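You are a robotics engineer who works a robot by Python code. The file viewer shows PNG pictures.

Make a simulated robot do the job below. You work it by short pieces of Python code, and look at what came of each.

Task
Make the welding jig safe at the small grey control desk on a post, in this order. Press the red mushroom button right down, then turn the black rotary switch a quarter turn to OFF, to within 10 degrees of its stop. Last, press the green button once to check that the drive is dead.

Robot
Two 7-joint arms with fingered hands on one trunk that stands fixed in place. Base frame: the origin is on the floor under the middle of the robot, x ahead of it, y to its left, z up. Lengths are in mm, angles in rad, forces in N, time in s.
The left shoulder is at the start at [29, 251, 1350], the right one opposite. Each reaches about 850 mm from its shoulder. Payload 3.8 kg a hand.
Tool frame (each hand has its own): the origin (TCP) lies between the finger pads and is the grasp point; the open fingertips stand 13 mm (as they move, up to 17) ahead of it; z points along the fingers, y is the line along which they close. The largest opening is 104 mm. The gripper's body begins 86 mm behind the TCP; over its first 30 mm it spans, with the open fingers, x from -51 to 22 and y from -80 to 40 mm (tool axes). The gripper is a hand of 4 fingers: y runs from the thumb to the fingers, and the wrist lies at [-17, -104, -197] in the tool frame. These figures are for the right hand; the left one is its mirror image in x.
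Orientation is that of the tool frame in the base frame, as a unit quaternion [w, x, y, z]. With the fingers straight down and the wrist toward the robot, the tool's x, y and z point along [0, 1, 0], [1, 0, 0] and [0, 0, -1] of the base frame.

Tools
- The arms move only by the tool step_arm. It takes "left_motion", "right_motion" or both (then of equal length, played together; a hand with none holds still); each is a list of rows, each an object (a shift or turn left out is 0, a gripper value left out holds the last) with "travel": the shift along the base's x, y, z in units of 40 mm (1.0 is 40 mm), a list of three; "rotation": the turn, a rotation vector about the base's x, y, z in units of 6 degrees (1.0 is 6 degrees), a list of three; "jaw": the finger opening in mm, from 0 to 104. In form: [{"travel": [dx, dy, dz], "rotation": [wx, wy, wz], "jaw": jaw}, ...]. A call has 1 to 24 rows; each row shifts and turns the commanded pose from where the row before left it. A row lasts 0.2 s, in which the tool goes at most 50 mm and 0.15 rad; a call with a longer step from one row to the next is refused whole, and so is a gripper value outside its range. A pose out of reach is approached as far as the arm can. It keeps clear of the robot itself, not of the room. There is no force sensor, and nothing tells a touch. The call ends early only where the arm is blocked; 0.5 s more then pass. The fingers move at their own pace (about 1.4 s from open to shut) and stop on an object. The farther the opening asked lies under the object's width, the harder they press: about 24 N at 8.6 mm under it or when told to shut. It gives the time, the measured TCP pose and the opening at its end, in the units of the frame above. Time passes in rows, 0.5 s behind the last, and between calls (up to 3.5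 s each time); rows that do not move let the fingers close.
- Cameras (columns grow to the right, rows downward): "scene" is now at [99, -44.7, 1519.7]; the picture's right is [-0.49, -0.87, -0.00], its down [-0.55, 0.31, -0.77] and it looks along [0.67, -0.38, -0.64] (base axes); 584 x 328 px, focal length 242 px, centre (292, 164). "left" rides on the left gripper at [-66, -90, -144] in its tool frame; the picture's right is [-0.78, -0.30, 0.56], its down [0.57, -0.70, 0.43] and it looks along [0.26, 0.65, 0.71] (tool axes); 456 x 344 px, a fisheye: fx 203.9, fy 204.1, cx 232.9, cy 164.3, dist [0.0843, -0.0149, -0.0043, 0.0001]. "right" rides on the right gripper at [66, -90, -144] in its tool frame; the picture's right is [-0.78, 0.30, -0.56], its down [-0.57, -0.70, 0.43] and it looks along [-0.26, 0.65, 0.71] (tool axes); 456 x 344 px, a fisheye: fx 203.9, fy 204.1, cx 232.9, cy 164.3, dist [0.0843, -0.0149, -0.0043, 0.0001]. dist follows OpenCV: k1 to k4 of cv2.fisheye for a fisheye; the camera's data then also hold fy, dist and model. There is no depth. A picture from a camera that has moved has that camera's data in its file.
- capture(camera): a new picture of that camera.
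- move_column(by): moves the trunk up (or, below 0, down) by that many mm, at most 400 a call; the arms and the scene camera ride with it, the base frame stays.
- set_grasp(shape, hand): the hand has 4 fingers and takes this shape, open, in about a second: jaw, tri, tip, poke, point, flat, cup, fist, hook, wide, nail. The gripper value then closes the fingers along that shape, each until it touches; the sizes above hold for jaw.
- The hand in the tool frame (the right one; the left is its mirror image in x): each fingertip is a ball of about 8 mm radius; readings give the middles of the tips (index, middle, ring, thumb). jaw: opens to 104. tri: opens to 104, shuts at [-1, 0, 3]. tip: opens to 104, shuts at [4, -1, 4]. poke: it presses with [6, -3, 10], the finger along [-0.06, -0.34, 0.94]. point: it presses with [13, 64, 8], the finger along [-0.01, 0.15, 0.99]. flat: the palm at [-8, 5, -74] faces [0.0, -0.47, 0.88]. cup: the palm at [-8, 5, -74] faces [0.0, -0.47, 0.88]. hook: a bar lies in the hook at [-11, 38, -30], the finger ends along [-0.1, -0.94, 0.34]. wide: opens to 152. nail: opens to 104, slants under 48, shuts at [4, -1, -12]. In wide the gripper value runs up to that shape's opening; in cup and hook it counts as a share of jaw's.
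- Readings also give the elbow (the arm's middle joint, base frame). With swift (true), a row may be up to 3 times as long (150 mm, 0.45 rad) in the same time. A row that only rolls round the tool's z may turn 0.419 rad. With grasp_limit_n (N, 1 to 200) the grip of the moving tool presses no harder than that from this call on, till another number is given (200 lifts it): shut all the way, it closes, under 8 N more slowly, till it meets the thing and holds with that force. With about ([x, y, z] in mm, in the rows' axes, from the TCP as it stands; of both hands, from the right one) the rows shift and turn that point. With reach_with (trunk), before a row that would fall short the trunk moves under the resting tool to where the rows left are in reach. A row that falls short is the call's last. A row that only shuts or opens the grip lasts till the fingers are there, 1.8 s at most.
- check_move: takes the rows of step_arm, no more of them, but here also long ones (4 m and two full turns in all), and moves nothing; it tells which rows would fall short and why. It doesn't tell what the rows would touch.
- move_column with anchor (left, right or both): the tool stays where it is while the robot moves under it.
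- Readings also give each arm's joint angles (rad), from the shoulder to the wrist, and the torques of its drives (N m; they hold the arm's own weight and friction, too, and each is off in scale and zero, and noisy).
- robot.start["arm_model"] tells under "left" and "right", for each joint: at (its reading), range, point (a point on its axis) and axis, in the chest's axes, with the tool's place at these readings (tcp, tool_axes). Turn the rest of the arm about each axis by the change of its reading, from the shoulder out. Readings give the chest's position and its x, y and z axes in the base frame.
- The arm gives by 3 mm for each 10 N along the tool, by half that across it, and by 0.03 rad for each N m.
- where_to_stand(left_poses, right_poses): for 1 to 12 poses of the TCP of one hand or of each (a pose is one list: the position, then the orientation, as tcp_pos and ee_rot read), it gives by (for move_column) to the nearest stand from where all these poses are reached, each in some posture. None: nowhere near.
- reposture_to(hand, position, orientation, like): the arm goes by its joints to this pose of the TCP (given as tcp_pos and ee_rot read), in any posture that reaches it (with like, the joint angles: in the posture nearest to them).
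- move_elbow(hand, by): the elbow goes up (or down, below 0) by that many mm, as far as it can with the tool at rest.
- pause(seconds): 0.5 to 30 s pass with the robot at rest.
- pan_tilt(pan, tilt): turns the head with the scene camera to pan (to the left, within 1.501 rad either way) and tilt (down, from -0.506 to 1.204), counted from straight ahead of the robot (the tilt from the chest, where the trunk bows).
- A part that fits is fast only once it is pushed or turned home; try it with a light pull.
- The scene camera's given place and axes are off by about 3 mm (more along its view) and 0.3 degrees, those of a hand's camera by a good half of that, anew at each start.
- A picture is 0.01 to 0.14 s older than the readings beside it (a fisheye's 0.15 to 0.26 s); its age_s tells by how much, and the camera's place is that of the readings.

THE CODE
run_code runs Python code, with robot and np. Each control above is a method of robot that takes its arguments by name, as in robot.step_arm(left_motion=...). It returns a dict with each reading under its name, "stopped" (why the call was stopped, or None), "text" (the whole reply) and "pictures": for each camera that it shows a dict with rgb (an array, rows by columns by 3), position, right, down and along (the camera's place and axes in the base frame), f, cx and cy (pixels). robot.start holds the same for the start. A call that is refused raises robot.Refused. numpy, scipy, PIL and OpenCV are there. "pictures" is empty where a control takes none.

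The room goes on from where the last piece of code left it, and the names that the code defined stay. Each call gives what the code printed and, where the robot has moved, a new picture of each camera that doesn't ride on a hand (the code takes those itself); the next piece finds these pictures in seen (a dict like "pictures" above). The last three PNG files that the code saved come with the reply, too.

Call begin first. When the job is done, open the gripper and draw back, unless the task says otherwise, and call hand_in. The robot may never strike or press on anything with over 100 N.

Request:
begin()

```text
The code runs in /workdir/runs/start0.
clock: 0.0
left_tcp_pos: [427.0, -65.8, 1374.4]
left_ee_rot: [-0.002, 0.707, 0.707, -0.001]
left_width: 103.6
left_shape: jaw
left_fingertips: [[-12.1, 58.2, 2.8], [11.7, 59.4, 3.4], [35.0, 60.6, 0.0], [0.0, -59.6, 0.7]]
left_joint angles: [2.124, 0.079, -1.433, 1.614, -1.682, 1.703, -1.62]
left_joint torques: [12.96, 3.97, 5.65, -2.16, -0.74, -0.18, 0.05]
left_elbow: [305.4, 246.8, 1517.5]
right_tcp_pos: [363.3, -455.9, 1376.0]
right_ee_rot: [-0.001, 0.707, 0.707, -0.001]
right_width: 103.6
right_shape: jaw
right_fingertips: [[12.2, 59.2, 3.2], [-10.2, 60.8, 4.1], [-35.1, 58.4, -0.3], [-0.8, -59.9, 0.5]]
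right_joint angles: [0.517, 1.695, 0.204, 1.986, 1.702, -1.567, 0.436]
right_joint torques: [4.96, 10.87, 7.2, -3.07, -0.35, 0.58, -0.02]
right_elbow: [36.1, -573.0, 1403.9]
trunk travel left (down, up): [-500.0, 256.0]
chest position: [12.1, -2.6, 1349.1]
chest axes: [[0.9997, 0.0, -0.0255], [0.0, 1.0, 0.0017], [0.0255, -0.0017, 0.9997]]
head pan, tilt: [-0.515, 0.688]
at 0 s; pictures: scene
```

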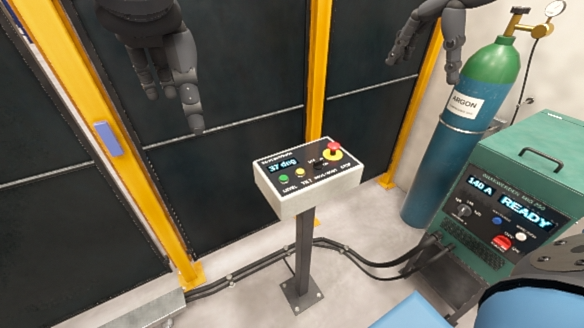

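```python
import numpy as np, cv2
from PIL import Image
print(robot.start.keys())
for k,v in robot.start.items():
    if k not in('pictures','text'): print(k,v)
p=robot.start['pictures']['scene']
print({k:v for k,v in p.items() if k!='rgb'})
def save(p,name,s=2,crop=None):
    im=p['rgb']
    if crop: im=im[crop[1]:crop[3],crop[0]:crop[2]]
    Image.fromarray(im).resize((im.shape[1]*s,im.shape[0]*s),Image.BICUBIC).save(name)
save(p,'a.png',7,(235,120,385,230))
r=robot.capture(camera='right'); print(r.keys())
pr=r['pictures']['right']; save(pr,'b.png',2)
print({k:v for k,v in pr.items() if k!='rgb'})
pl=robot.capture(camera='left')['pictures']['left']; save(pl,'c.png',2)
```

```text
dict_keys(['stopped', 'text', 'clock', 'left_tcp_pos', 'left_ee_rot', 'left_width', 'left_shape', 'left_fingertips', 'left_joint angles', 'left_joint torques', 'left_elbow', 'right_tcp_pos', 'right_ee_rot', 'right_width', 'right_shape', 'right_fingertips', 'right_joint angles', 'right_joint torques', 'right_elbow', 'trunk travel left (down, up)', 'chest position', 'chest axes', 'head pan, tilt', 'pictures', 'arm_model'])
stopped None
clock 0.0
left_tcp_pos [427.0, -65.8, 1374.4]
left_ee_rot [-0.002, 0.707, 0.707, -0.001]
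left_width 103.6
left_shape jaw
left_fingertips [[-12.1, 58.2, 2.8], [11.7, 59.4, 3.4], [35.0, 60.6, 0.0], [0.0, -59.6, 0.7]]
left_joint angles [2.124, 0.079, -1.433, 1.614, -1.682, 1.703, -1.62]
left_joint torques [12.96, 3.97, 5.65, -2.16, -0.74, -0.18, 0.05]
left_elbow [305.4, 246.8, 1517.5]
right_tcp_pos [363.3, -455.9, 1376.0]
right_ee_rot [-0.001, 0.707, 0.707, -0.001]
right_width 103.6
right_shape jaw
right_fingertips [[12.2, 59.2, 3.2], [-10.2, 60.8, 4.1], [-35.1, 58.4, -0.3], [-0.8, -59.9, 0.5]]
right_joint angles [0.517, 1.695, 0.204, 1.986, 1.702, -1.567, 0.436]
right_joint torques [4.96, 10.87, 7.2, -3.07, -0.35, 0.58, -0.02]
right_elbow [36.1, -573.0, 1403.9]
trunk travel left (down, up) [-500.0, 256.0]
chest position [12.1, -2.6, 1349.1]
chest axes [[0.9997, 0.0, -0.0255], [0.0, 1.0, 0.0017], [0.0255, -0.0017, 0.9997]]
head pan, tilt [-0.515, 0.688]
arm_model {'left': {'at': [2.12354, 0.07802, -1.43326, 1.61495, -1.6832, 1.70309, -1.61949], 'range': [[-1.15192, 2.96706], [-0.40143, 2.56563], [-2.56563, 2.56563], [0.03491, 2.51327], [-2.86234, 2.86234], [-2.00713, 2.00713], [-3.00197, 3.00197]], 'point': [[17.0, 183.9, 0.5], [17.0, 252.9, 0.4], [98.9, 260.6, 51.2], [290.0, 249.2, 174.4], [310.8, 155.9, 203.0], [301.9, -44.4, 230.5], [336.2, -44.5, 187.4]], 'axis': [[0.0, -1.0, 0.0017], [-0.5269, 0.0015, 0.85], [-0.8474, -0.0789, -0.5251], [0.531, -0.1382, -0.836], [0.044, 0.9898, -0.1357], [0.7814, 0.0505, 0.622], [-0.6228, 0.0017, 0.7824]], 'slides': [False, False, False, False, False, False, False], 'tcp': [411.5, -61.6, 36.8], 'tool_axes': [[-0.0003, 1.0, -0.0024], [0.9996, 0.0004, 0.0266], [0.0266, -0.0024, -0.9996]]}, 'right': {'at': [0.51662, 1.69384, 0.20438, 1.98653, 1.70117, -1.56731, 0.43703], 'range': [[-1.15192, 2.96706], [-0.40143, 2.56563], [-2.56563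, 2.56563], [0.03491, 2.51327], [-2.86234, 2.86234], [-2.00713, 2.00713], [-3.00197, 3.00197]], 'point': [[17.0, -179.3, 1.1], [17.0, -248.4, 1.2], [11.1, -344.3, 11.7], [19.5, -567.5, 55.7], [94.6, -553.6, 119.8], [238.5, -467.7, 233.3], [272.7, -467.9, 190.2]], 'axis': [[0.0, -1.0, 0.0017], [-0.8684, -0.0008, -0.4959], [-0.0609, -0.9923, 0.1083], [-0.6581, 0.1215, 0.7431], [0.7112, 0.4245, 0.5604], [0.3307, -0.9054, 0.2661], [0.6228, -0.0024, -0.7824]], 'slides': [False, False, False, False, False, False, False], 'tcp': [348.1, -451.5, 39.5], 'tool_axes': [[0.0004, 1.0, -0.0028], [0.9996, -0.0003, 0.0266], [0.0266, -0.0028, -0.9996]]}}
{'position': array([  99. ,  -44.7, 1519.7]), 'right': array([-4.932e-01, -8.699e-01, -4.000e-04]), 'down': array([-0.5539,  0.3143, -0.771 ]), 'along': array([ 0.6708, -0.38  , -0.6369]), 'f': 241.6, 'cx': 292.0, 'cy': 164.0, 'age_s': 0.106}
dict_keys(['stopped', 'text', 'taken', 'pictures'])
{'position': array([ 275.6, -389.2, 1521.9]), 'right': array([ 0.2954, -0.7767,  0.5564]), 'down': array([-0.7021, -0.5714, -0.4248]), 'along': array([ 0.6479, -0.2651, -0.7141]), 'f': 203.9, 'cx': 232.9, 'cy': 164.3, 'fy': 204.1, 'dist': array([ 0.0843, -0.0149, -0.0043,  0.0001]), 'model': 'fisheye', 'age_s': 0.212}
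at 0 s; pictures: a.png, b.png, c.png
```

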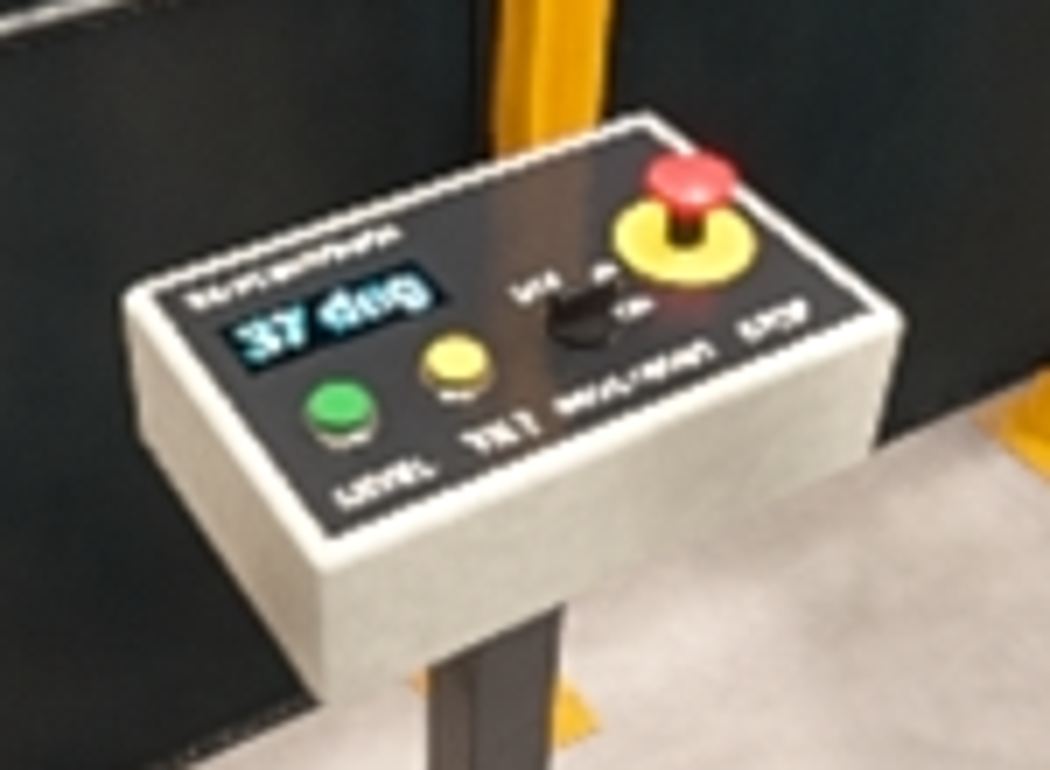

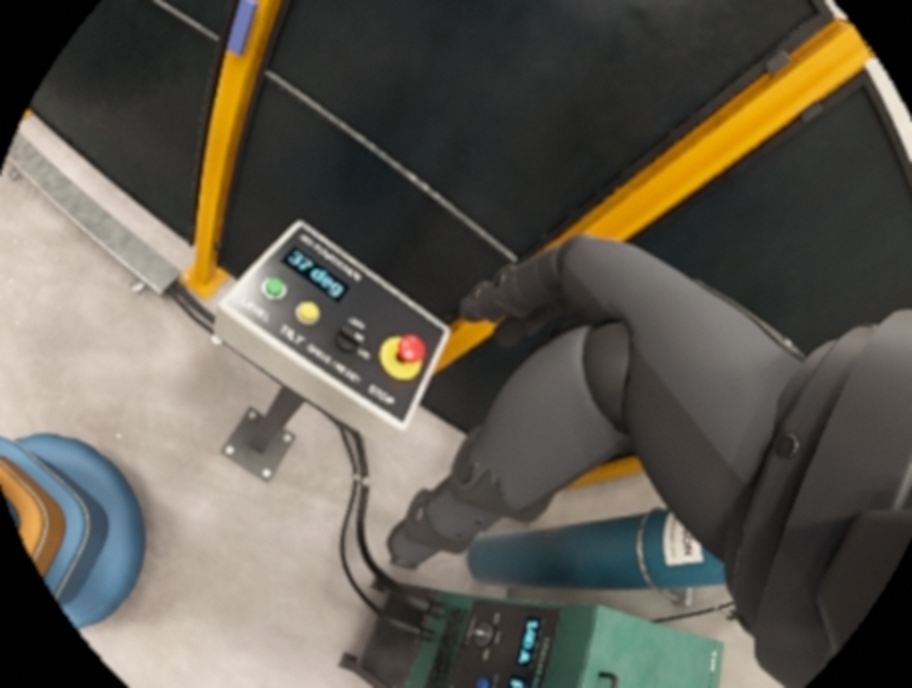

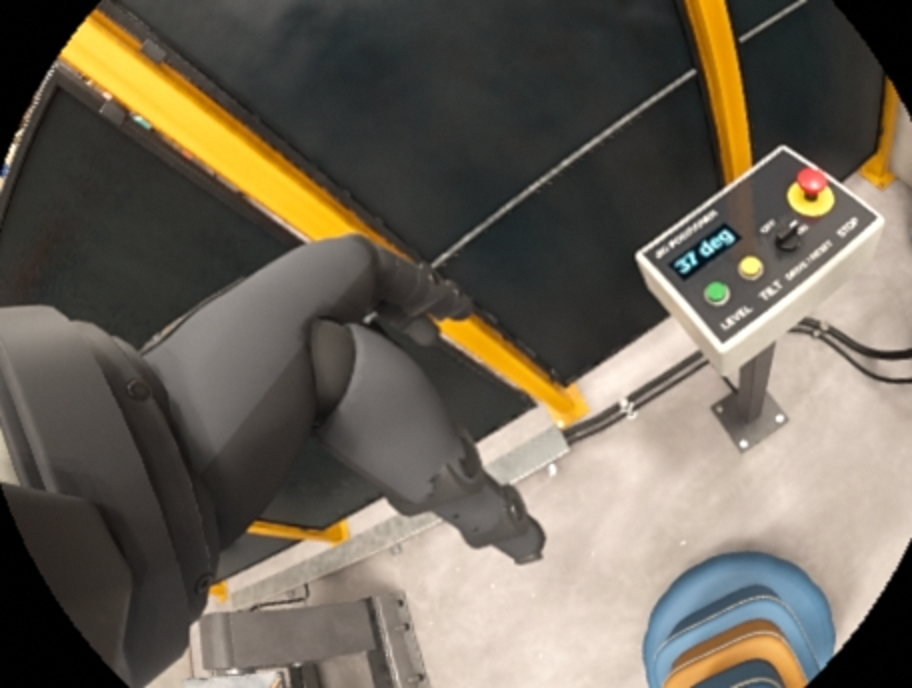

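```python
from scipy.spatial.transform import Rotation as Rot
from scipy.optimize import least_squares
def ray(p,u,v):
    if p.get('model')=='fisheye':
        x=(u-p['cx'])/p['f']; y=(v-p['cy'])/p['fy']; td=np.hypot(x,y); k=p['dist']; t=td
        for _ in range(20):
            t-= (t*(1+k[0]*t**2+k[1]*t**4+k[2]*t**6+k[3]*t**8)-td)/(1+3*k[0]*t**2+5*k[1]*t**4+7*k[2]*t**6+9*k[3]*t**8)
        d=np.array([np.sin(t)*x/td,np.sin(t)*y/td,np.cos(t)])
    else:
        d=np.array([(u-p['cx'])/p['f'],(v-p['cy'])/p['f'],1]); d/=np.linalg.norm(d)
    w=d[0]*p['right']+d[1]*p['down']+d[2]*p['along']
    return np.array(p['position']),w/np.linalg.norm(w)
def proj(p,X):
    X=np.atleast_2d(X)-p['position']
    x=X@p['right'];y=X@p['down'];z=X@p['along']
    if p.get('model')=='fisheye':
        r=np.hypot(x,y); t=np.arctan2(r,z);k=p['dist']
        td=t*(1+k[0]*t**2+k[1]*t**4+k[2]*t**6+k[3]*t**8)
        return np.c_[p['cx']+p['f']*td*x/r,p['cy']+p['fy']*td*y/r]
    return np.c_[p['cx']+p['f']*x/z,p['cy']+p['f']*y/z]
def tri(obs):
    A=np.zeros((3,3));b=np.zeros(3);rs=[ray(*o) for o in obs]
    for o,d in rs:
        M=np.eye(3)-np.outer(d,d);A+=M;b+=M@o
    X=np.linalg.solve(A,b)
    return X,[round(float(np.linalg.norm(np.cross(X-o,d))),1) for o,d in rs]
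np.set_printoptions(precision=3,suppress=True)
ps=p
F={'green':((340,407),(274,287),(716,292)),'yellow':((457,357),(308,312),(750,266)),'sw':((582,317),(348,338),(789,238)),'red':((692,178),(412,348),(812,181)),
'FL':((325,565),(217,309),(722,355)),'FR':((903,318),(404,428),(884,220)),'BR':((645,112),(450,327),(783,146)),'BL':((125,297),(301,221),(636,254))}
P={}
for k,(a,b,c) in F.items():
    X,e=tri([(ps,235+a[0]/7,120+a[1]/7),(pr,b[0]/2,b[1]/2),(pl,c[0]/2,c[1]/2)]);P[k]=X;print(k,X,e)
ex=(P['FR']-P['FL']+P['BR']-P['BL'])/2; ey=(P['BL']-P['FL']+P['BR']-P['FR'])/2
print(ex,np.linalg.norm(ex),ey,np.linalg.norm(ey)); n=np.cross(ex,ey);n/=np.linalg.norm(n);print(n)
```

```text
green [ 584.809 -289.171 1013.426] [1.3, 0.8, 2.0]
yellow [ 583.621 -348.608 1016.152] [2.2, 1.4, 2.7]
sw [ 582.618 -416.781 1015.459] [0.4, 2.8, 2.6]
red [ 613.702 -499.405 1043.469] [2.3, 2.6, 4.7]
FL [ 514.953 -245.237  999.908] [3.0, 2.6, 3.5]
FR [ 515.986 -551.72  1005.556] [2.9, 3.1, 4.4]
BR [ 715.293 -549.331 1010.333] [0.4, 4.5, 4.9]
BL [ 726.502 -245.149  994.977] [0.7, 1.9, 1.2]
[  -5.088 -305.333   10.502] 305.5557726664561 [205.428   1.239  -0.077] 205.43153487882753
[0.    0.034 0.999]
at 0 s; pictures: none, as the robot has not moved
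```

```python
S={'r':robot.start}
def q2R(q): return Rot.from_quat([q[1],q[2],q[3],q[0]])
def R2q(R):
    q=R.as_quat(); return [q[3],q[0],q[1],q[2]]
def pose(h='right'):
    r=S['r']; return np.array(r[h+'_tcp_pos']),q2R(r[h+'_ee_rot'])
def show(r,h='right'):
    S['r']=r
    print('t',r['clock'],'stop',r['stopped'],'pos',r[h+'_tcp_pos'],'q',r[h+'_ee_rot'],'w',r[h+'_width'],'\n  j',r[h+'_joint angles'],'\n  tq',r[h+'_joint torques'],'elb',r[h+'_elbow'])
def rows_to(pos,R=None,h='right',step=30,astep=0.1,jaw=None,frm=None):
    p0,R0=frm if frm else pose(h)
    d=np.array(pos,float)-p0
    rv=(R*R0.inv()).as_rotvec() if R is not None else np.zeros(3)
    n=int(max(1,np.ceil(np.linalg.norm(d)/step),np.ceil(np.linalg.norm(rv)/astep)))
    row={'travel':(d/n/40).tolist(),'rotation':(rv/n/np.radians(6)).tolist()}
    if jaw is not None: row['jaw']=jaw
    return [dict(row) for _ in range(n)]
def go(pos,R=None,h='right',**k):
    extra={a:k.pop(a) for a in ('grasp_limit_n',) if a in k}
    rows=rows_to(pos,R,h,**k)
    for i in range(0,len(rows),24):
        r=robot.step_arm(**{h+'_motion':rows[i:i+24]},**extra); show(r,h)
        if r['stopped']: print(r['text']); break
    return r
Rdown=Rot.from_matrix(np.array([[0,1,0],[1,0,0],[0,0,-1]]).T)
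def cap(h='right'):
    return robot.capture(camera=h)['pictures'][h]
print(robot.check_move(right_motion=rows_to([500,-450,1130],Rdown))['text'])
r=go([500,-450,1130],Rdown)
print(r['text'])
p1=cap(); save(p1,'a.png',3)
```

```text
every row is in reach
right fingertips at the last pose, as now bent (base frame): [[558.0, -437.0, 1129.0], [559.0, -460.0, 1128.0], [558.0, -484.0, 1132.0], [439.0, -449.0, 1131.0]]
t 3.2 stop None pos [500.3, -450.0, 1133.7] q [0.001, 0.707, 0.707, 0.0] w 103.4 
  j [0.499, 1.136, -0.232, 1.845, 1.026, -1.321, 0.356] 
  tq [9.76, 10.55, 8.45, 1.1, -0.24, 0.55, -0.02] elb [120.0, -542.9, 1238.5]
clock: 3.2
left_tcp_pos: [426.7, -65.7, 1374.6]
left_ee_rot: [-0.002, 0.707, 0.707, -0.001]
left_width: 103.6
left_shape: jaw
left_fingertips: [[-12.1, 58.2, 2.8], [11.7, 59.4, 3.4], [35.0, 60.6, 0.0], [0.0, -59.6, 0.7]]
left_joint angles: [2.126, 0.077, -1.433, 1.614, -1.681, 1.705, -1.62]
left_joint torques: [13.06, 3.02, 5.46, -2.6, -0.76, -0.12, 0.07]
left_elbow: [306.7, 247.9, 1518.2]
right_tcp_pos: [500.3, -450.0, 1133.7]
right_ee_rot: [0.001, 0.707, 0.707, 0.0]
right_width: 103.4
right_shape: jaw
right_fingertips: [[12.2, 59.2, 3.2], [-10.2, 60.8, 4.1], [-34.9, 59.4, -0.1], [-0.8, -59.9, 0.5]]
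right_joint angles: [0.499, 1.136, -0.232, 1.845, 1.026, -1.321, 0.356]
right_joint torques: [9.76, 10.55, 8.45, 1.1, -0.24, 0.55, -0.02]
right_elbow: [120.0, -542.9, 1238.5]
right joints allow a turn about the tool's z of: [2.793, -2.967]
trunk travel left (down, up): [-500.0, 256.0]
chest position: [12.6, -2.4, 1348.9]
chest axes: [[0.9997, 0.0001, -0.0259], [0.0, 1.0, 0.0016], [0.0259, -0.0016, 0.9997]]
head pan, tilt: [-0.515, 0.688]
at 3 s; pictures: scene, a.png
```

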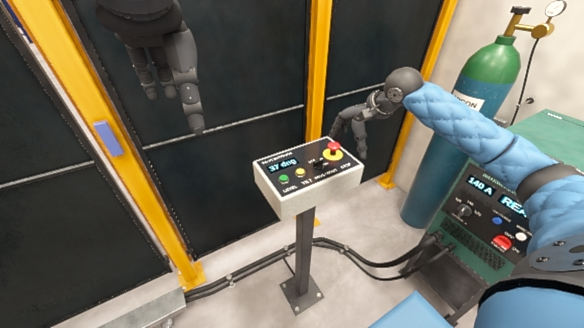

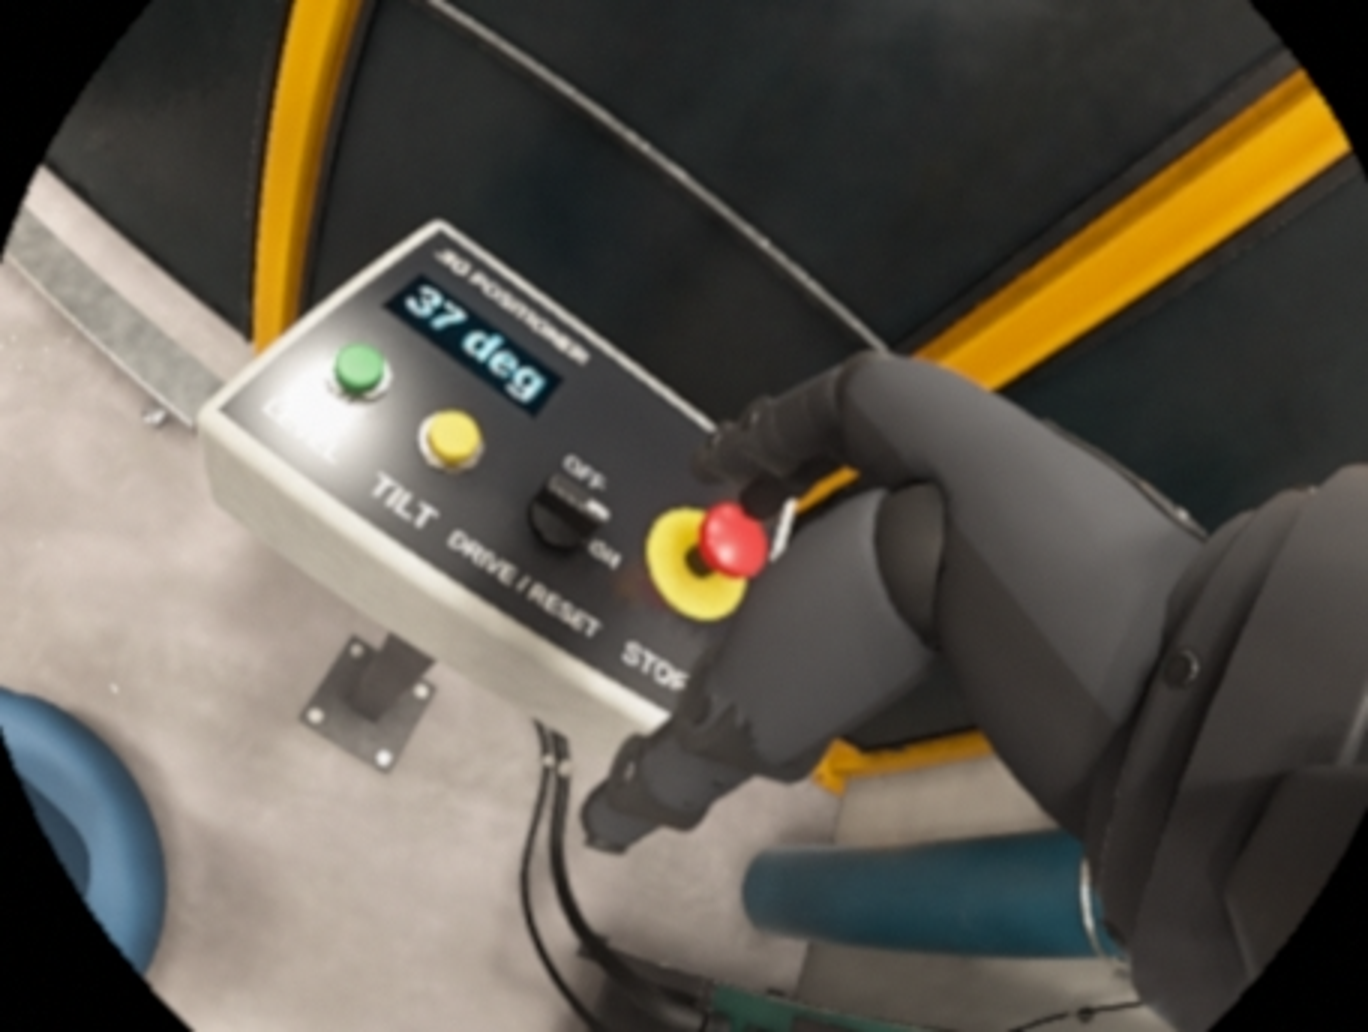

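```python
r=robot.set_grasp(shape='poke',hand='right'); show(r); print(r['right_fingertips'])
V=[]
def look(h='right'):
    r=robot.pause(seconds=0.5); S['r']=r
    p=cap(h); V.append(p); return p
go([540,-520,1105],Rdown); p=look(); save(p,'a.png',3)
go([640,-500,1105],Rdown); p=look(); save(p,'b.png',3)
go([560,-400,1105],Rdown); p=look(); save(p,'c.png',3)
print(S['r']['right_tcp_pos'],S['r']['right_fingertips'])
```

```text
t 4.8 stop None pos [500.3, -450.2, 1133.5] q [0.001, 0.707, 0.707, 0.0] w 0.0 
  j [0.499, 1.136, -0.232, 1.845, 1.026, -1.319, 0.356] 
  tq [9.56, 10.4, 8.13, 1.3, -0.18, 0.48, -0.01] elb [120.0, -542.9, 1238.5]
[[7.2, 3.4, 3.5], [-10.4, -3.4, -43.7], [-31.0, -5.6, -49.2], [15.2, -1.5, -35.0]]
t 5.9 stop None pos [539.7, -518.2, 1103.7] q [-0.001, 0.706, 0.708, 0.001] w 0.0 
  j [0.607, 1.058, -0.279, 1.492, 1.056, -1.225, 0.07] 
  tq [10.32, 11.29, 8.34, 2.2, -0.12, 0.68, 0.02] elb [144.5, -528.7, 1228.3]
t 7.7 stop None pos [643.0, -498.3, 1105.2] q [-0.001, 0.707, 0.707, 0.0] w 0.0 
  j [1.019, 0.754, -0.45, 1.004, 0.887, -1.216, -0.11] 
  tq [14.48, 6.62, 5.96, 4.05, 0.05, 0.62, 0.01] elb [249.2, -463.1, 1238.9]
t 9.6 stop None pos [556.5, -399.9, 1103.8] q [0.0, 0.708, 0.706, 0.0] w 0.0 
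  j [0.681, 0.894, -0.394, 1.707, 0.829, -1.368, 0.36] 
  tq [12.3, 7.14, 7.64, 2.2, -0.17, 0.48, -0.06] elb [179.3, -493.7, 1200.8]
[556.6, -400.0, 1104.0] [[7.5, 0.5, 4.1], [-10.4, -4.3, -45.1], [-28.9, -6.7, -54.0], [6.8, -2.4, -40.3]]
at 10 s; pictures: scene, a.png, b.png, c.png
```

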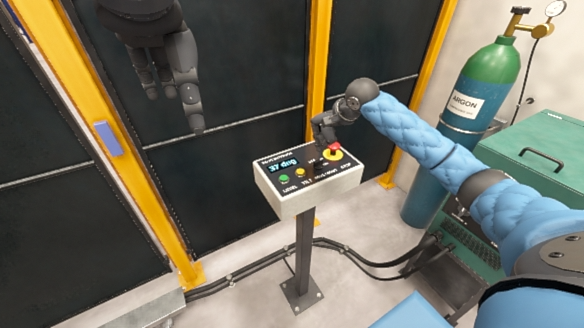

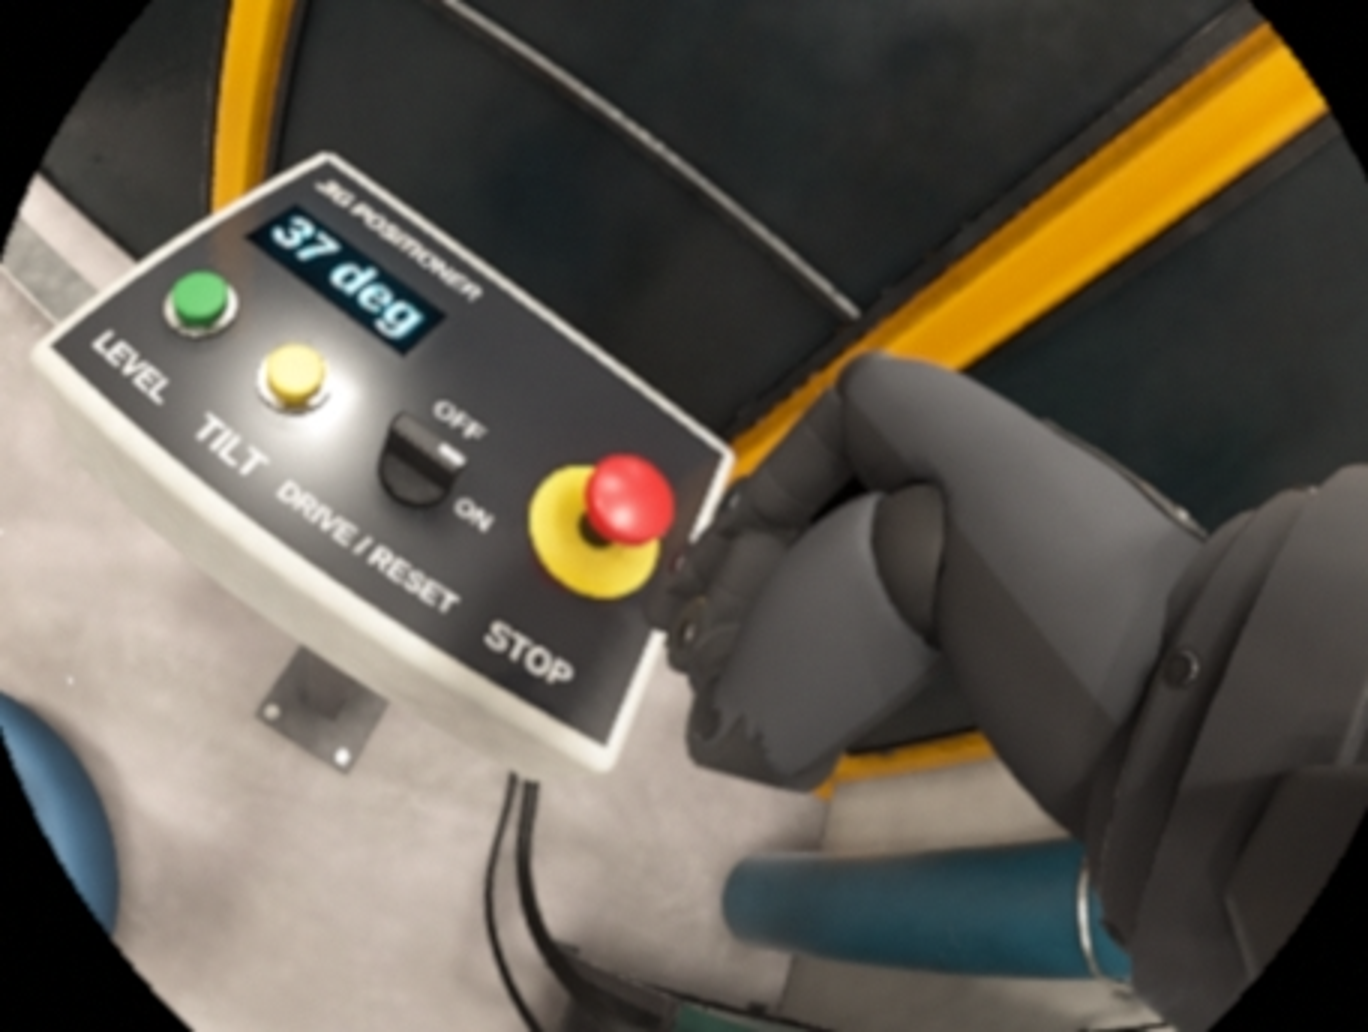

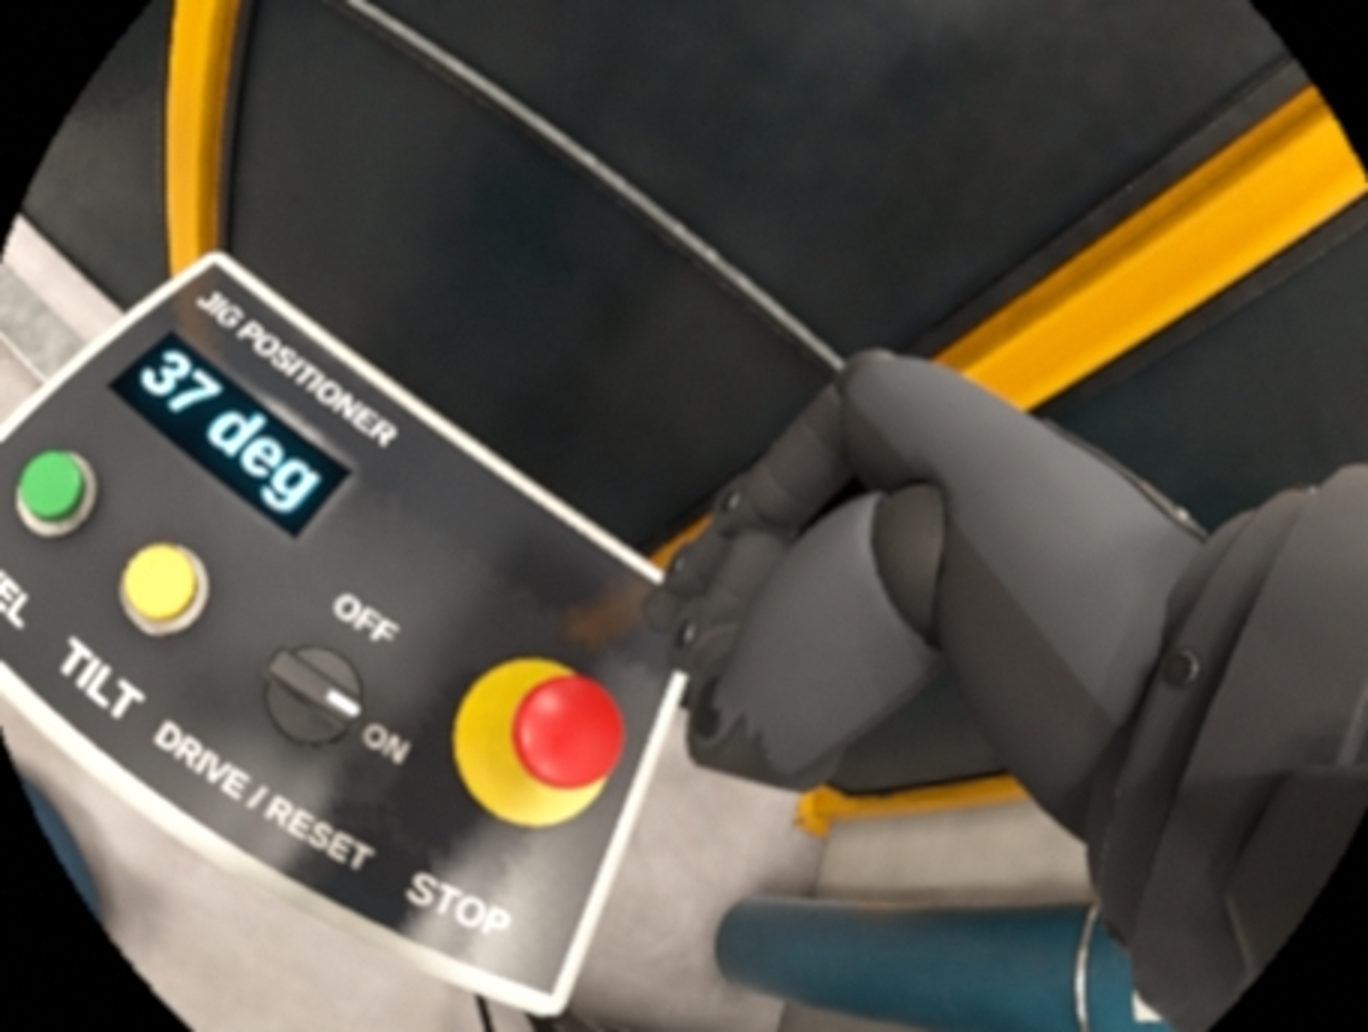

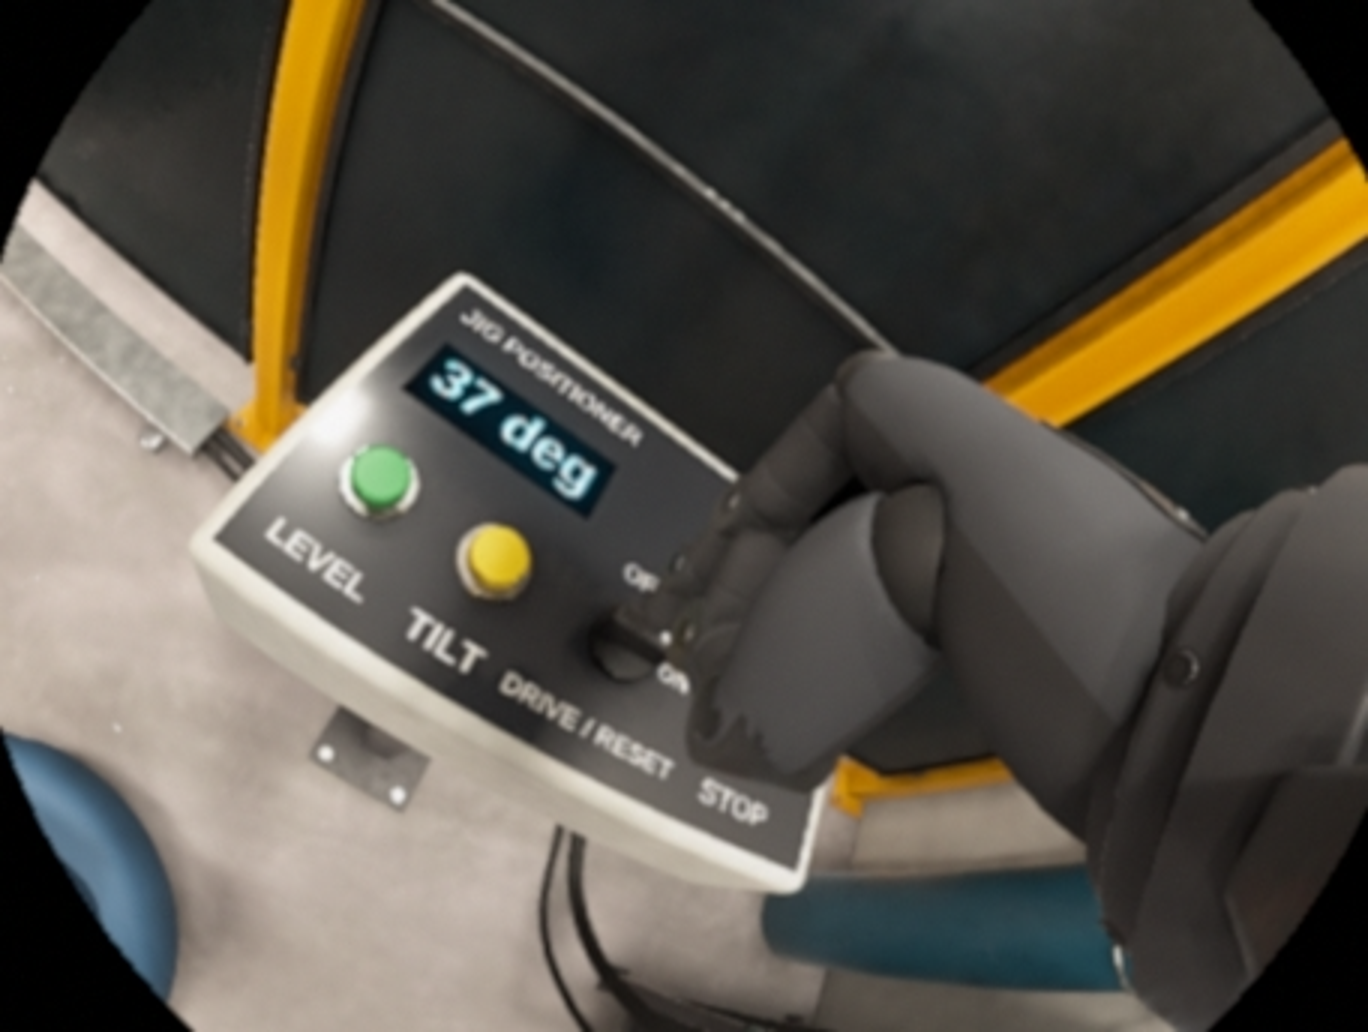

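```python
G={'green':[(199,296),(52,485),(382,476),(359,366)],'yellow':[(296,371),(160,581),(499,556),(453,435)],
'red':[(630,498),(569,731),None,(733,539)],'mark':[(451,456),(343,704),None,(597,511)],
'dispTL':[(297,204),(172,331),(449,343),(422,274)],'dispBR':[(407,355),(298,537),(588,519),(537,416)],'dispBL':[(246,238),(109,385),(404,387),(386,306)],'dispTR':[(446,319),(354,472),(617,468),(563,377)],
'ring':[(595,531),(533,742),None,(697,563)],'FRin':[(606,746),(552,994),(797,871),None],'FLin':[(50,347),None,(213,538),(218,412)],'BLin':[(327,165),(217,265),(463,285),(439,232)]}
views=[V[0],V[1],V[2],p1]
for k,o in G.items():
    X,e=tri([(v,a[0]/3,a[1]/3) for v,a in zip(views,o) if a]);P[k]=X;print(k,X,e)
def ortho(p,z,x0,x1,y0,y1,s=4,grid=None):
    xs=np.arange(x1,x0,-1/s)-0.5/s; ys=np.arange(y1,y0,-1/s)-0.5/s
    Y,X=np.meshgrid(ys,xs)
    uv=proj(p,np.c_[X.ravel(),Y.ravel(),np.full(X.size,z)]).astype(np.float32)-0.5
    im=cv2.remap(p['rgb'],uv[:,0].reshape(X.shape),uv[:,1].reshape(X.shape),cv2.INTER_CUBIC)
    if grid:
        im=im.copy()
        for x in np.arange(np.ceil(x0/grid)*grid,x1,grid):
            r_=int((x1-x)*s); cv2.line(im,(0,r_),(12,r_),(0,255,255),1); cv2.putText(im,str(int(x)),(14,r_+4),0,0.4,(0,255,255),1)
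        for y in np.arange(np.ceil(y0/grid)*grid,y1,grid):
            c_=int((y1-y)*s); cv2.line(im,(c_,0),(c_,12),(0,255,255),1); cv2.putText(im,str(int(y)),(c_-18,24),0,0.4,(0,255,255),1)
    return im
Image.fromarray(ortho(V[1],1002,500,740,-570,-230,4,20)).save('a.png')
Image.fromarray(ortho(V[0],1002,500,740,-570,-230,4,20)).save('b.png')
```

```text
green [ 587.037 -287.083 1006.53 ] [0.9, 0.3, 0.4, 1.4]
yellow [ 587.279 -347.467 1006.621] [1.0, 0.5, 0.6, 1.1]
red [ 616.644 -500.731 1036.214] [1.0, 0.0, 1.0]
mark [ 586.125 -428.343 1028.3  ] [0.7, 0.1, 0.6]
dispTL [ 674.134 -266.046  996.905] [1.1, 0.5, 0.7, 0.9]
dispBR [ 635.924 -375.88   998.15 ] [0.7, 0.6, 1.4, 1.8]
dispBL [ 635.925 -266.704  997.095] [1.8, 0.8, 1.7, 2.2]
dispTR [ 674.766 -375.302  995.239] [2.2, 0.4, 0.4, 2.6]
ring [ 615.413 -500.748 1000.731] [1.2, 0.7, 1.1]
FRin [ 525.805 -549.738  998.307] [0.2, 0.1, 0.2]
FLin [ 527.501 -246.043  991.184] [0.6, 0.8, 1.1]
BLin [ 721.637 -245.374  988.84 ] [1.5, 0.5, 1.1, 1.5]
at 10 s; pictures: a.png, b.png
```

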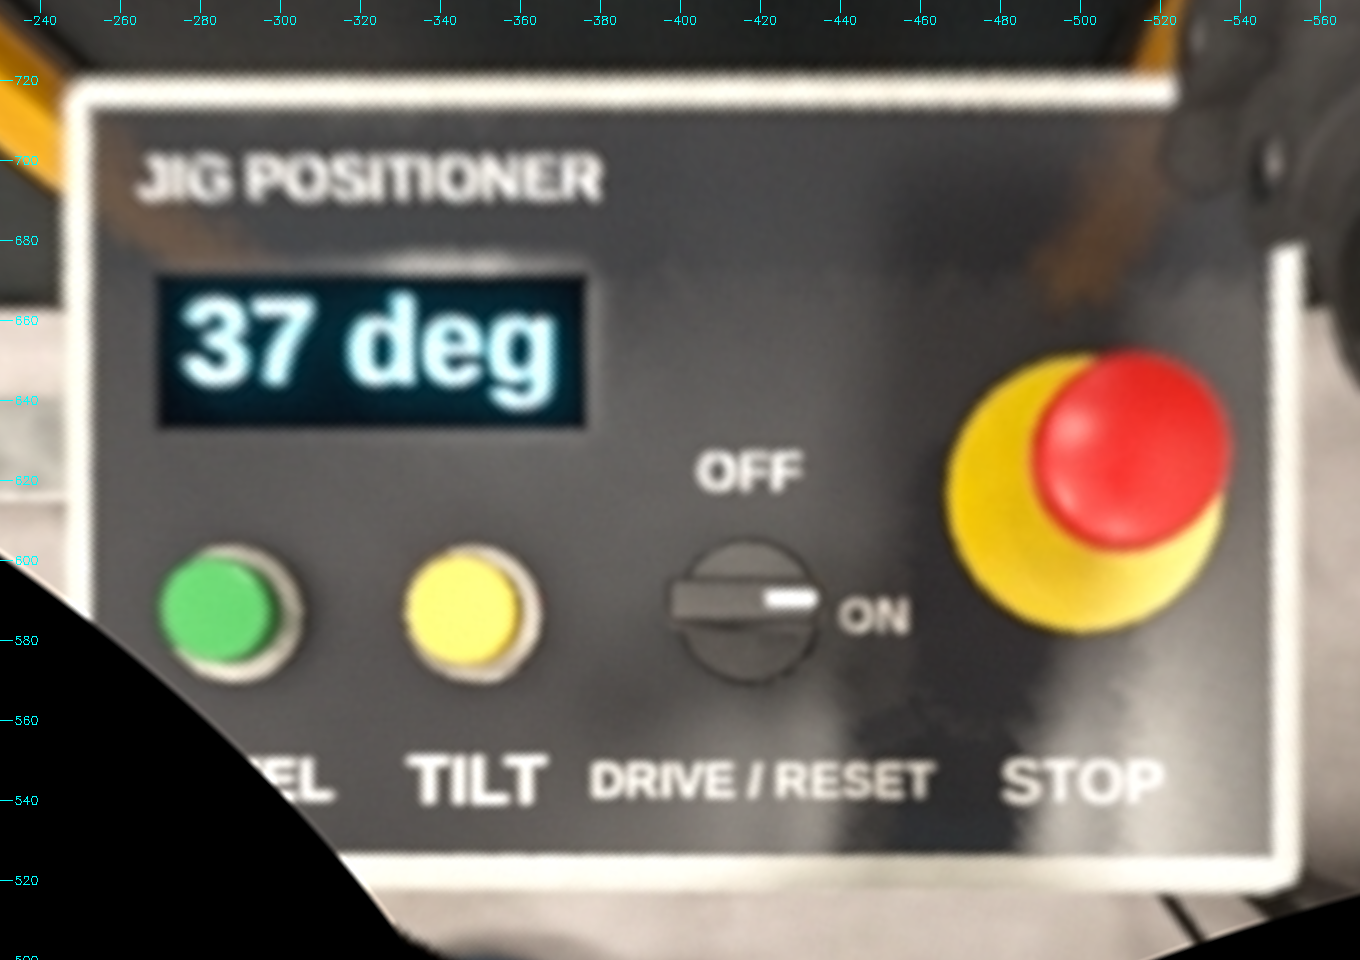

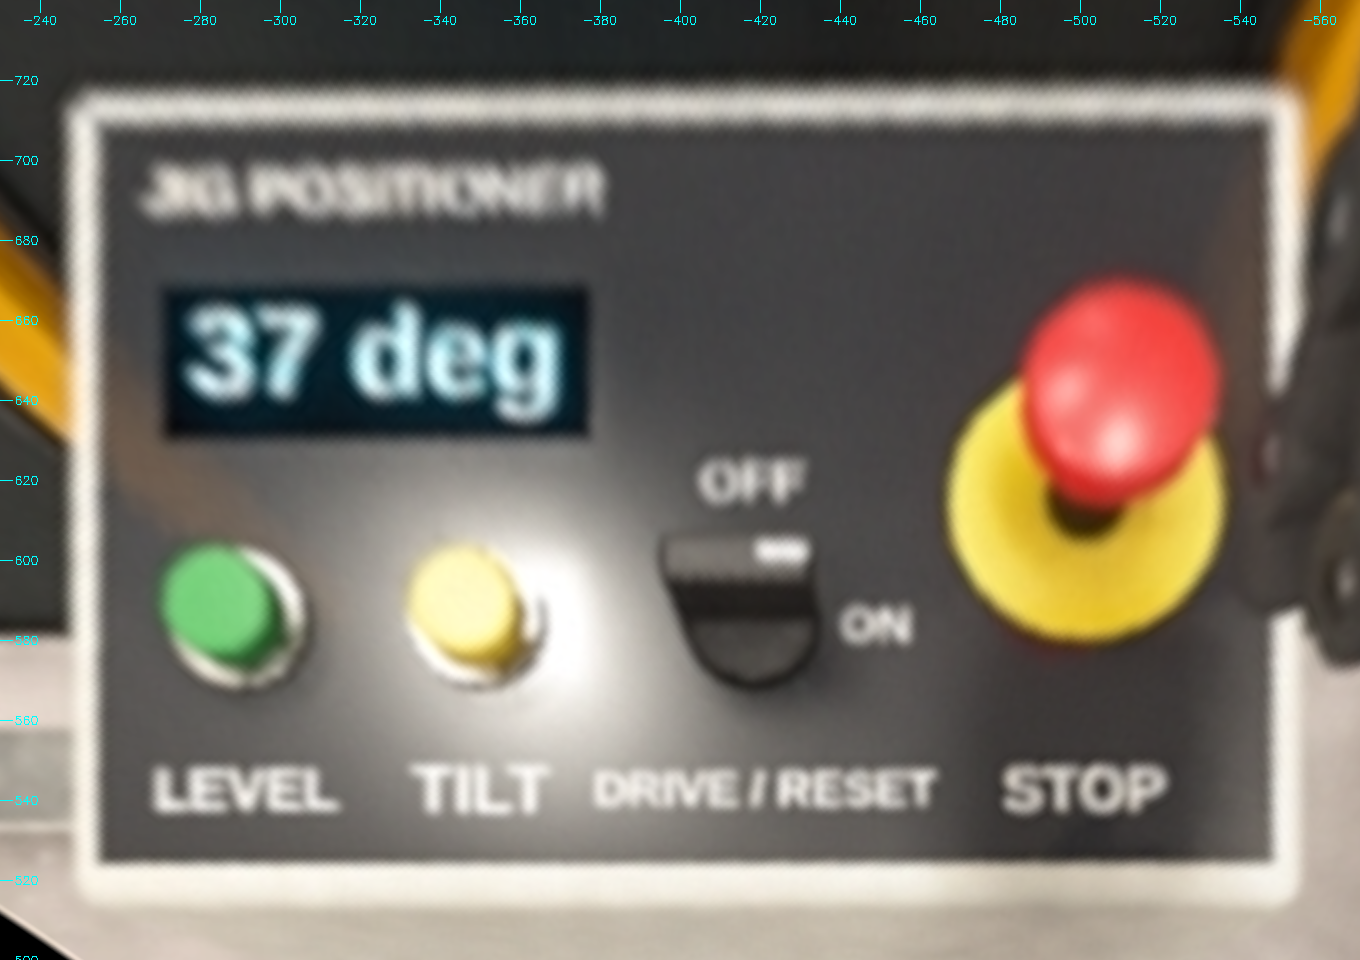

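```python
AM=robot.start['arm_model']
def jac(r,h='right'):
    m=AM[h]; q=np.array(r[h+'_joint angles']); R=np.eye(3); t=np.zeros(3); ax=[];pt=[]
    for i in range(7):
        a=R@np.array(m['axis'][i]); p=R@np.array(m['point'][i])+t
        ax.append(a);pt.append(p)
        Ri=Rot.from_rotvec(a/np.linalg.norm(a)*(q[i]-m['at'][i])).as_matrix()
        R=Ri@R; t=Ri@(t-p)+p
    tcp=R@np.array(m['tcp'])+t
    C=np.array(r['chest axes']).T
    Jv=np.array([C@np.cross(a,tcp-p)/1000 for a,p in zip(ax,pt)]).T
    Jw=np.array([C@a for a in ax]).T
    return Jv,Jw,C@tcp+np.array(r['chest position'])
def force(r,r0,h='right'):
    Jv,Jw,_=jac(r,h); d=np.array(r[h+'_joint torques'])-np.array(r0[h+'_joint torques'])
    return np.linalg.lstsq(Jv.T,d,rcond=None)[0]
def settle(pos,R,h='right',tol=0.7,n=3):
    for i in range(n):
        p,Rc=pose(h)
        if np.linalg.norm(p-pos)<tol and (R*Rc.inv()).magnitude()<0.008: break
        go(pos,R,h)
def tipw(i=0,h='right'):
    p,R=pose(h); return p+R.apply(S['r'][h+'_fingertips'][i])
Rp=Rot.from_rotvec([0,-np.radians(17),0])*Rdown
print(Rp.apply([-0.06,-0.34,0.94]))
tipc=np.array([7.0,0.3,3.6])
T=np.array([616.3,-500.8,1042+8+25])-Rp.apply(tipc); print(T)
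print(robot.check_move(right_motion=rows_to(T+[0,0,25],Rp))['text'])
go(T+[0,0,25],Rp); go(T,Rp,step=10); settle(T,Rp)
p=look(); print(tipw(),S['r']['right_fingertips'],jac(S['r'])[2])
def mark(p,pts,name,s=4,crop=None):
    im=p['rgb']; x0=y0=0
    if crop: im=im[crop[1]:crop[3],crop[0]:crop[2]]; x0,y0=crop[:2]
    im=np.array(Image.fromarray(im).resize((im.shape[1]*s,im.shape[0]*s),Image.BICUBIC))
    for X in pts:
        u,v=(proj(p,X)[0]-[x0,y0])*s; cv2.drawMarker(im,(int(u),int(v)),(0,255,255),0,10,1)
    Image.fromarray(im).save(name)
mark(p,[tipw(),tipw()-[0,0,8],P['red'],P['ring'],P['mark']],'a.png',6,(110,130,310,290))
```

```text
[-0.05  -0.06  -0.998]
[ 614.961 -507.8   1078.355]
every row is in reach
right fingertips at the last pose, as now bent (base frame): [[616.0, -503.0, 1102.0], [598.0, -521.0, 1146.0], [592.0, -540.0, 1154.0], [600.0, -503.0, 1142.0]]
t 11.6 stop None pos [615.8, -509.3, 1104.5] q [0.105, 0.698, 0.701, 0.104] w 0.0 
  j [0.613, 0.929, -0.262, 1.398, 0.942, -0.902, 0.012] 
  tq [11.25, 10.12, 7.31, 3.31, -0.05, 0.82, 0.04] elb [162.6, -505.7, 1200.4]
t 12.9 stop None pos [614.0, -507.2, 1077.4] q [0.105, 0.7, 0.698, 0.104] w 0.0 
  j [0.567, 0.911, -0.26, 1.384, 0.922, -0.85, 0.016] 
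  tq [11.62, 10.07, 7.25, 3.19, -0.08, 0.74, 0.03] elb [160.1, -499.5, 1188.9]
t 13.5 stop None pos [613.7, -508.1, 1079.5] q [0.103, 0.698, 0.701, 0.105] w 0.0 
  j [0.578, 0.909, -0.265, 1.37, 0.941, -0.852, -0.007] 
  tq [11.35, 10.87, 7.62, 3.4, 0.12, 0.85, 0.05] elb [159.4, -499.2, 1189.2]
t 14.0 stop None pos [617.4, -508.7, 1078.6] q [0.103, 0.701, 0.698, 0.103] w 0.0 
  j [0.579, 0.904, -0.267, 1.368, 0.925, -0.852, 0.009] 
  tq [11.85, 10.01, 7.31, 3.38, -0.11, 0.72, 0.04] elb [163.6, -499.0, 1189.9]
t 14.6 stop None pos [615.8, -507.1, 1077.9] q [0.107, 0.7, 0.698, 0.105] w 0.0 
  j [0.565, 0.909, -0.26, 1.384, 0.92, -0.845, 0.017] 
  tq [11.38, 10.25, 7.47, 3.22, -0.03, 0.73, 0.01] elb [157.1, -497.8, 1187.6]
[ 617.417 -499.414 1073.815] [[7.5, 0.5, 4.1], [-10.4, -4.3, -45.1], [-28.9, -6.7, -54.0], [6.8, -2.4, -40.3]] [ 612.584 -505.336 1080.452]
at 15 s; pictures: scene, a.png
```

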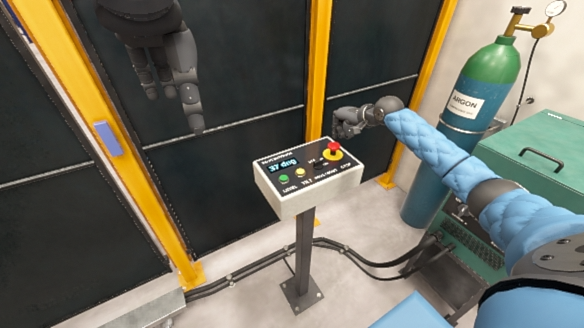

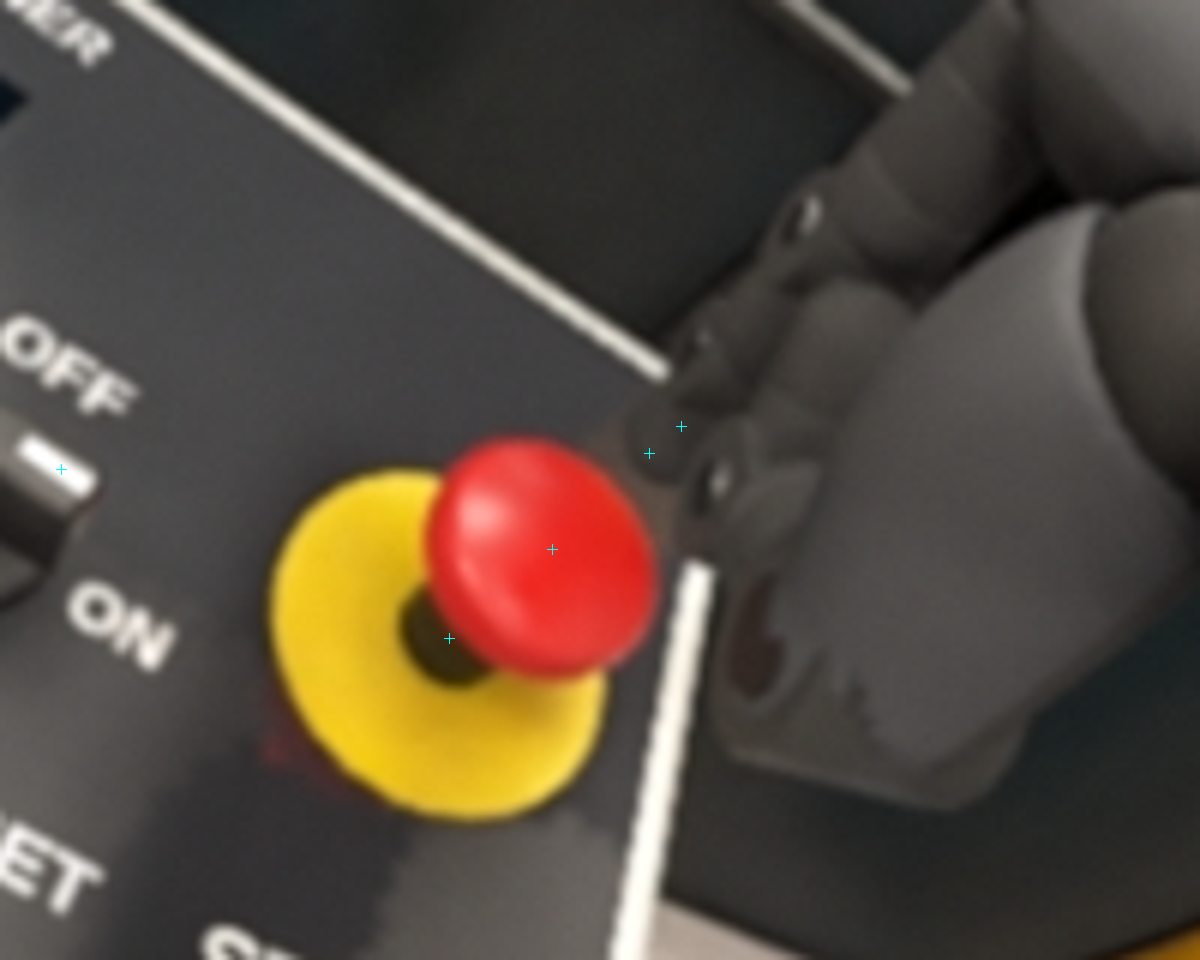

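```python
def st(d=(0,0,0),rot=(0,0,0),n=1,h='right',jaw=None,**k):
    row={'travel':(np.array(d,float)/n/40).tolist(),'rotation':(np.array(rot,float)/n/6).tolist()}
    if jaw is not None: row['jaw']=jaw
    r=robot.step_arm(**{h+'_motion':[dict(row) for _ in range(n)]},**k); S['r']=r
    if r['stopped']: print('STOPPED',r['stopped'])
    return r
red_before=V[-1]
r=st((0,0,-10),n=2); r0=r; cz=r['right_tcp_pos'][2]; print(r['right_tcp_pos'],tipw())
for i in range(7):
    r=st((0,0,-3)); cz-=3
    f=force(r,r0)
    print(round(cz,1),r['right_tcp_pos'],'tip',tipw(),r['right_fingertips'][0],'F',f,r['right_joint torques'])
    if abs(f[2])>25: break
p=look(); mark(p,[tipw(),P['red'],P['ring'],P['mark']],'a.png',6,(110,130,310,290))
```

```text
[613.9, -508.0, 1068.2] [ 615.617 -500.514 1064.415]
1065.2 [614.2, -509.9, 1065.3] tip [ 615.917 -502.414 1061.515] [7.5, 0.5, 4.1] F [ 0.268 -0.148 -0.154] [11.89, 9.71, 7.21, 2.96, 0.03, 0.76, 0.0]
1062.2 [614.1, -507.4, 1062.3] tip [ 615.817 -499.914 1058.515] [7.5, 0.5, 4.1] F [-2.587  0.312  0.802] [11.35, 10.02, 7.43, 3.34, -0.01, 0.77, 0.01]
1059.2 [613.5, -508.4, 1058.2] tip [ 615.217 -500.914 1054.415] [7.5, 0.5, 4.1] F [-2.233  0.021  0.535] [11.14, 9.99, 7.68, 3.15, 0.1, 0.87, -0.03]
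1056.2 [614.6, -510.1, 1055.7] tip [ 616.317 -502.614 1051.915] [7.5, 0.5, 4.1] F [-0.23  -0.273  0.29 ] [11.99, 9.96, 7.35, 3.01, 0.04, 0.8, -0.02]
1053.2 [613.1, -507.3, 1053.8] tip [ 614.842 -499.812 1050.031] [7.5, 0.5, 4.1] F [ 0.144 -0.288 -1.815] [10.71, 9.34, 6.89, 2.47, 0.0, 0.57, -0.07]
1050.2 [613.3, -507.3, 1053.8] tip [ 615.775 -500.387 1051.564] [6.9, 1.7, 2.9] F [ 0.508 -0.567 -5.973] [8.59, 8.61, 5.13, 1.22, -0.16, -0.14, -0.18]
1047.2 [615.8, -508.0, 1054.5] tip [ 616.774 -500.379 1051.399] [7.6, 0.0, 3.3] F [-0.35  -1.151 -9.737] [6.18, 8.26, 3.64, -0.09, -0.37, -0.85, -0.27]
at 20 s; pictures: scene, a.png
```

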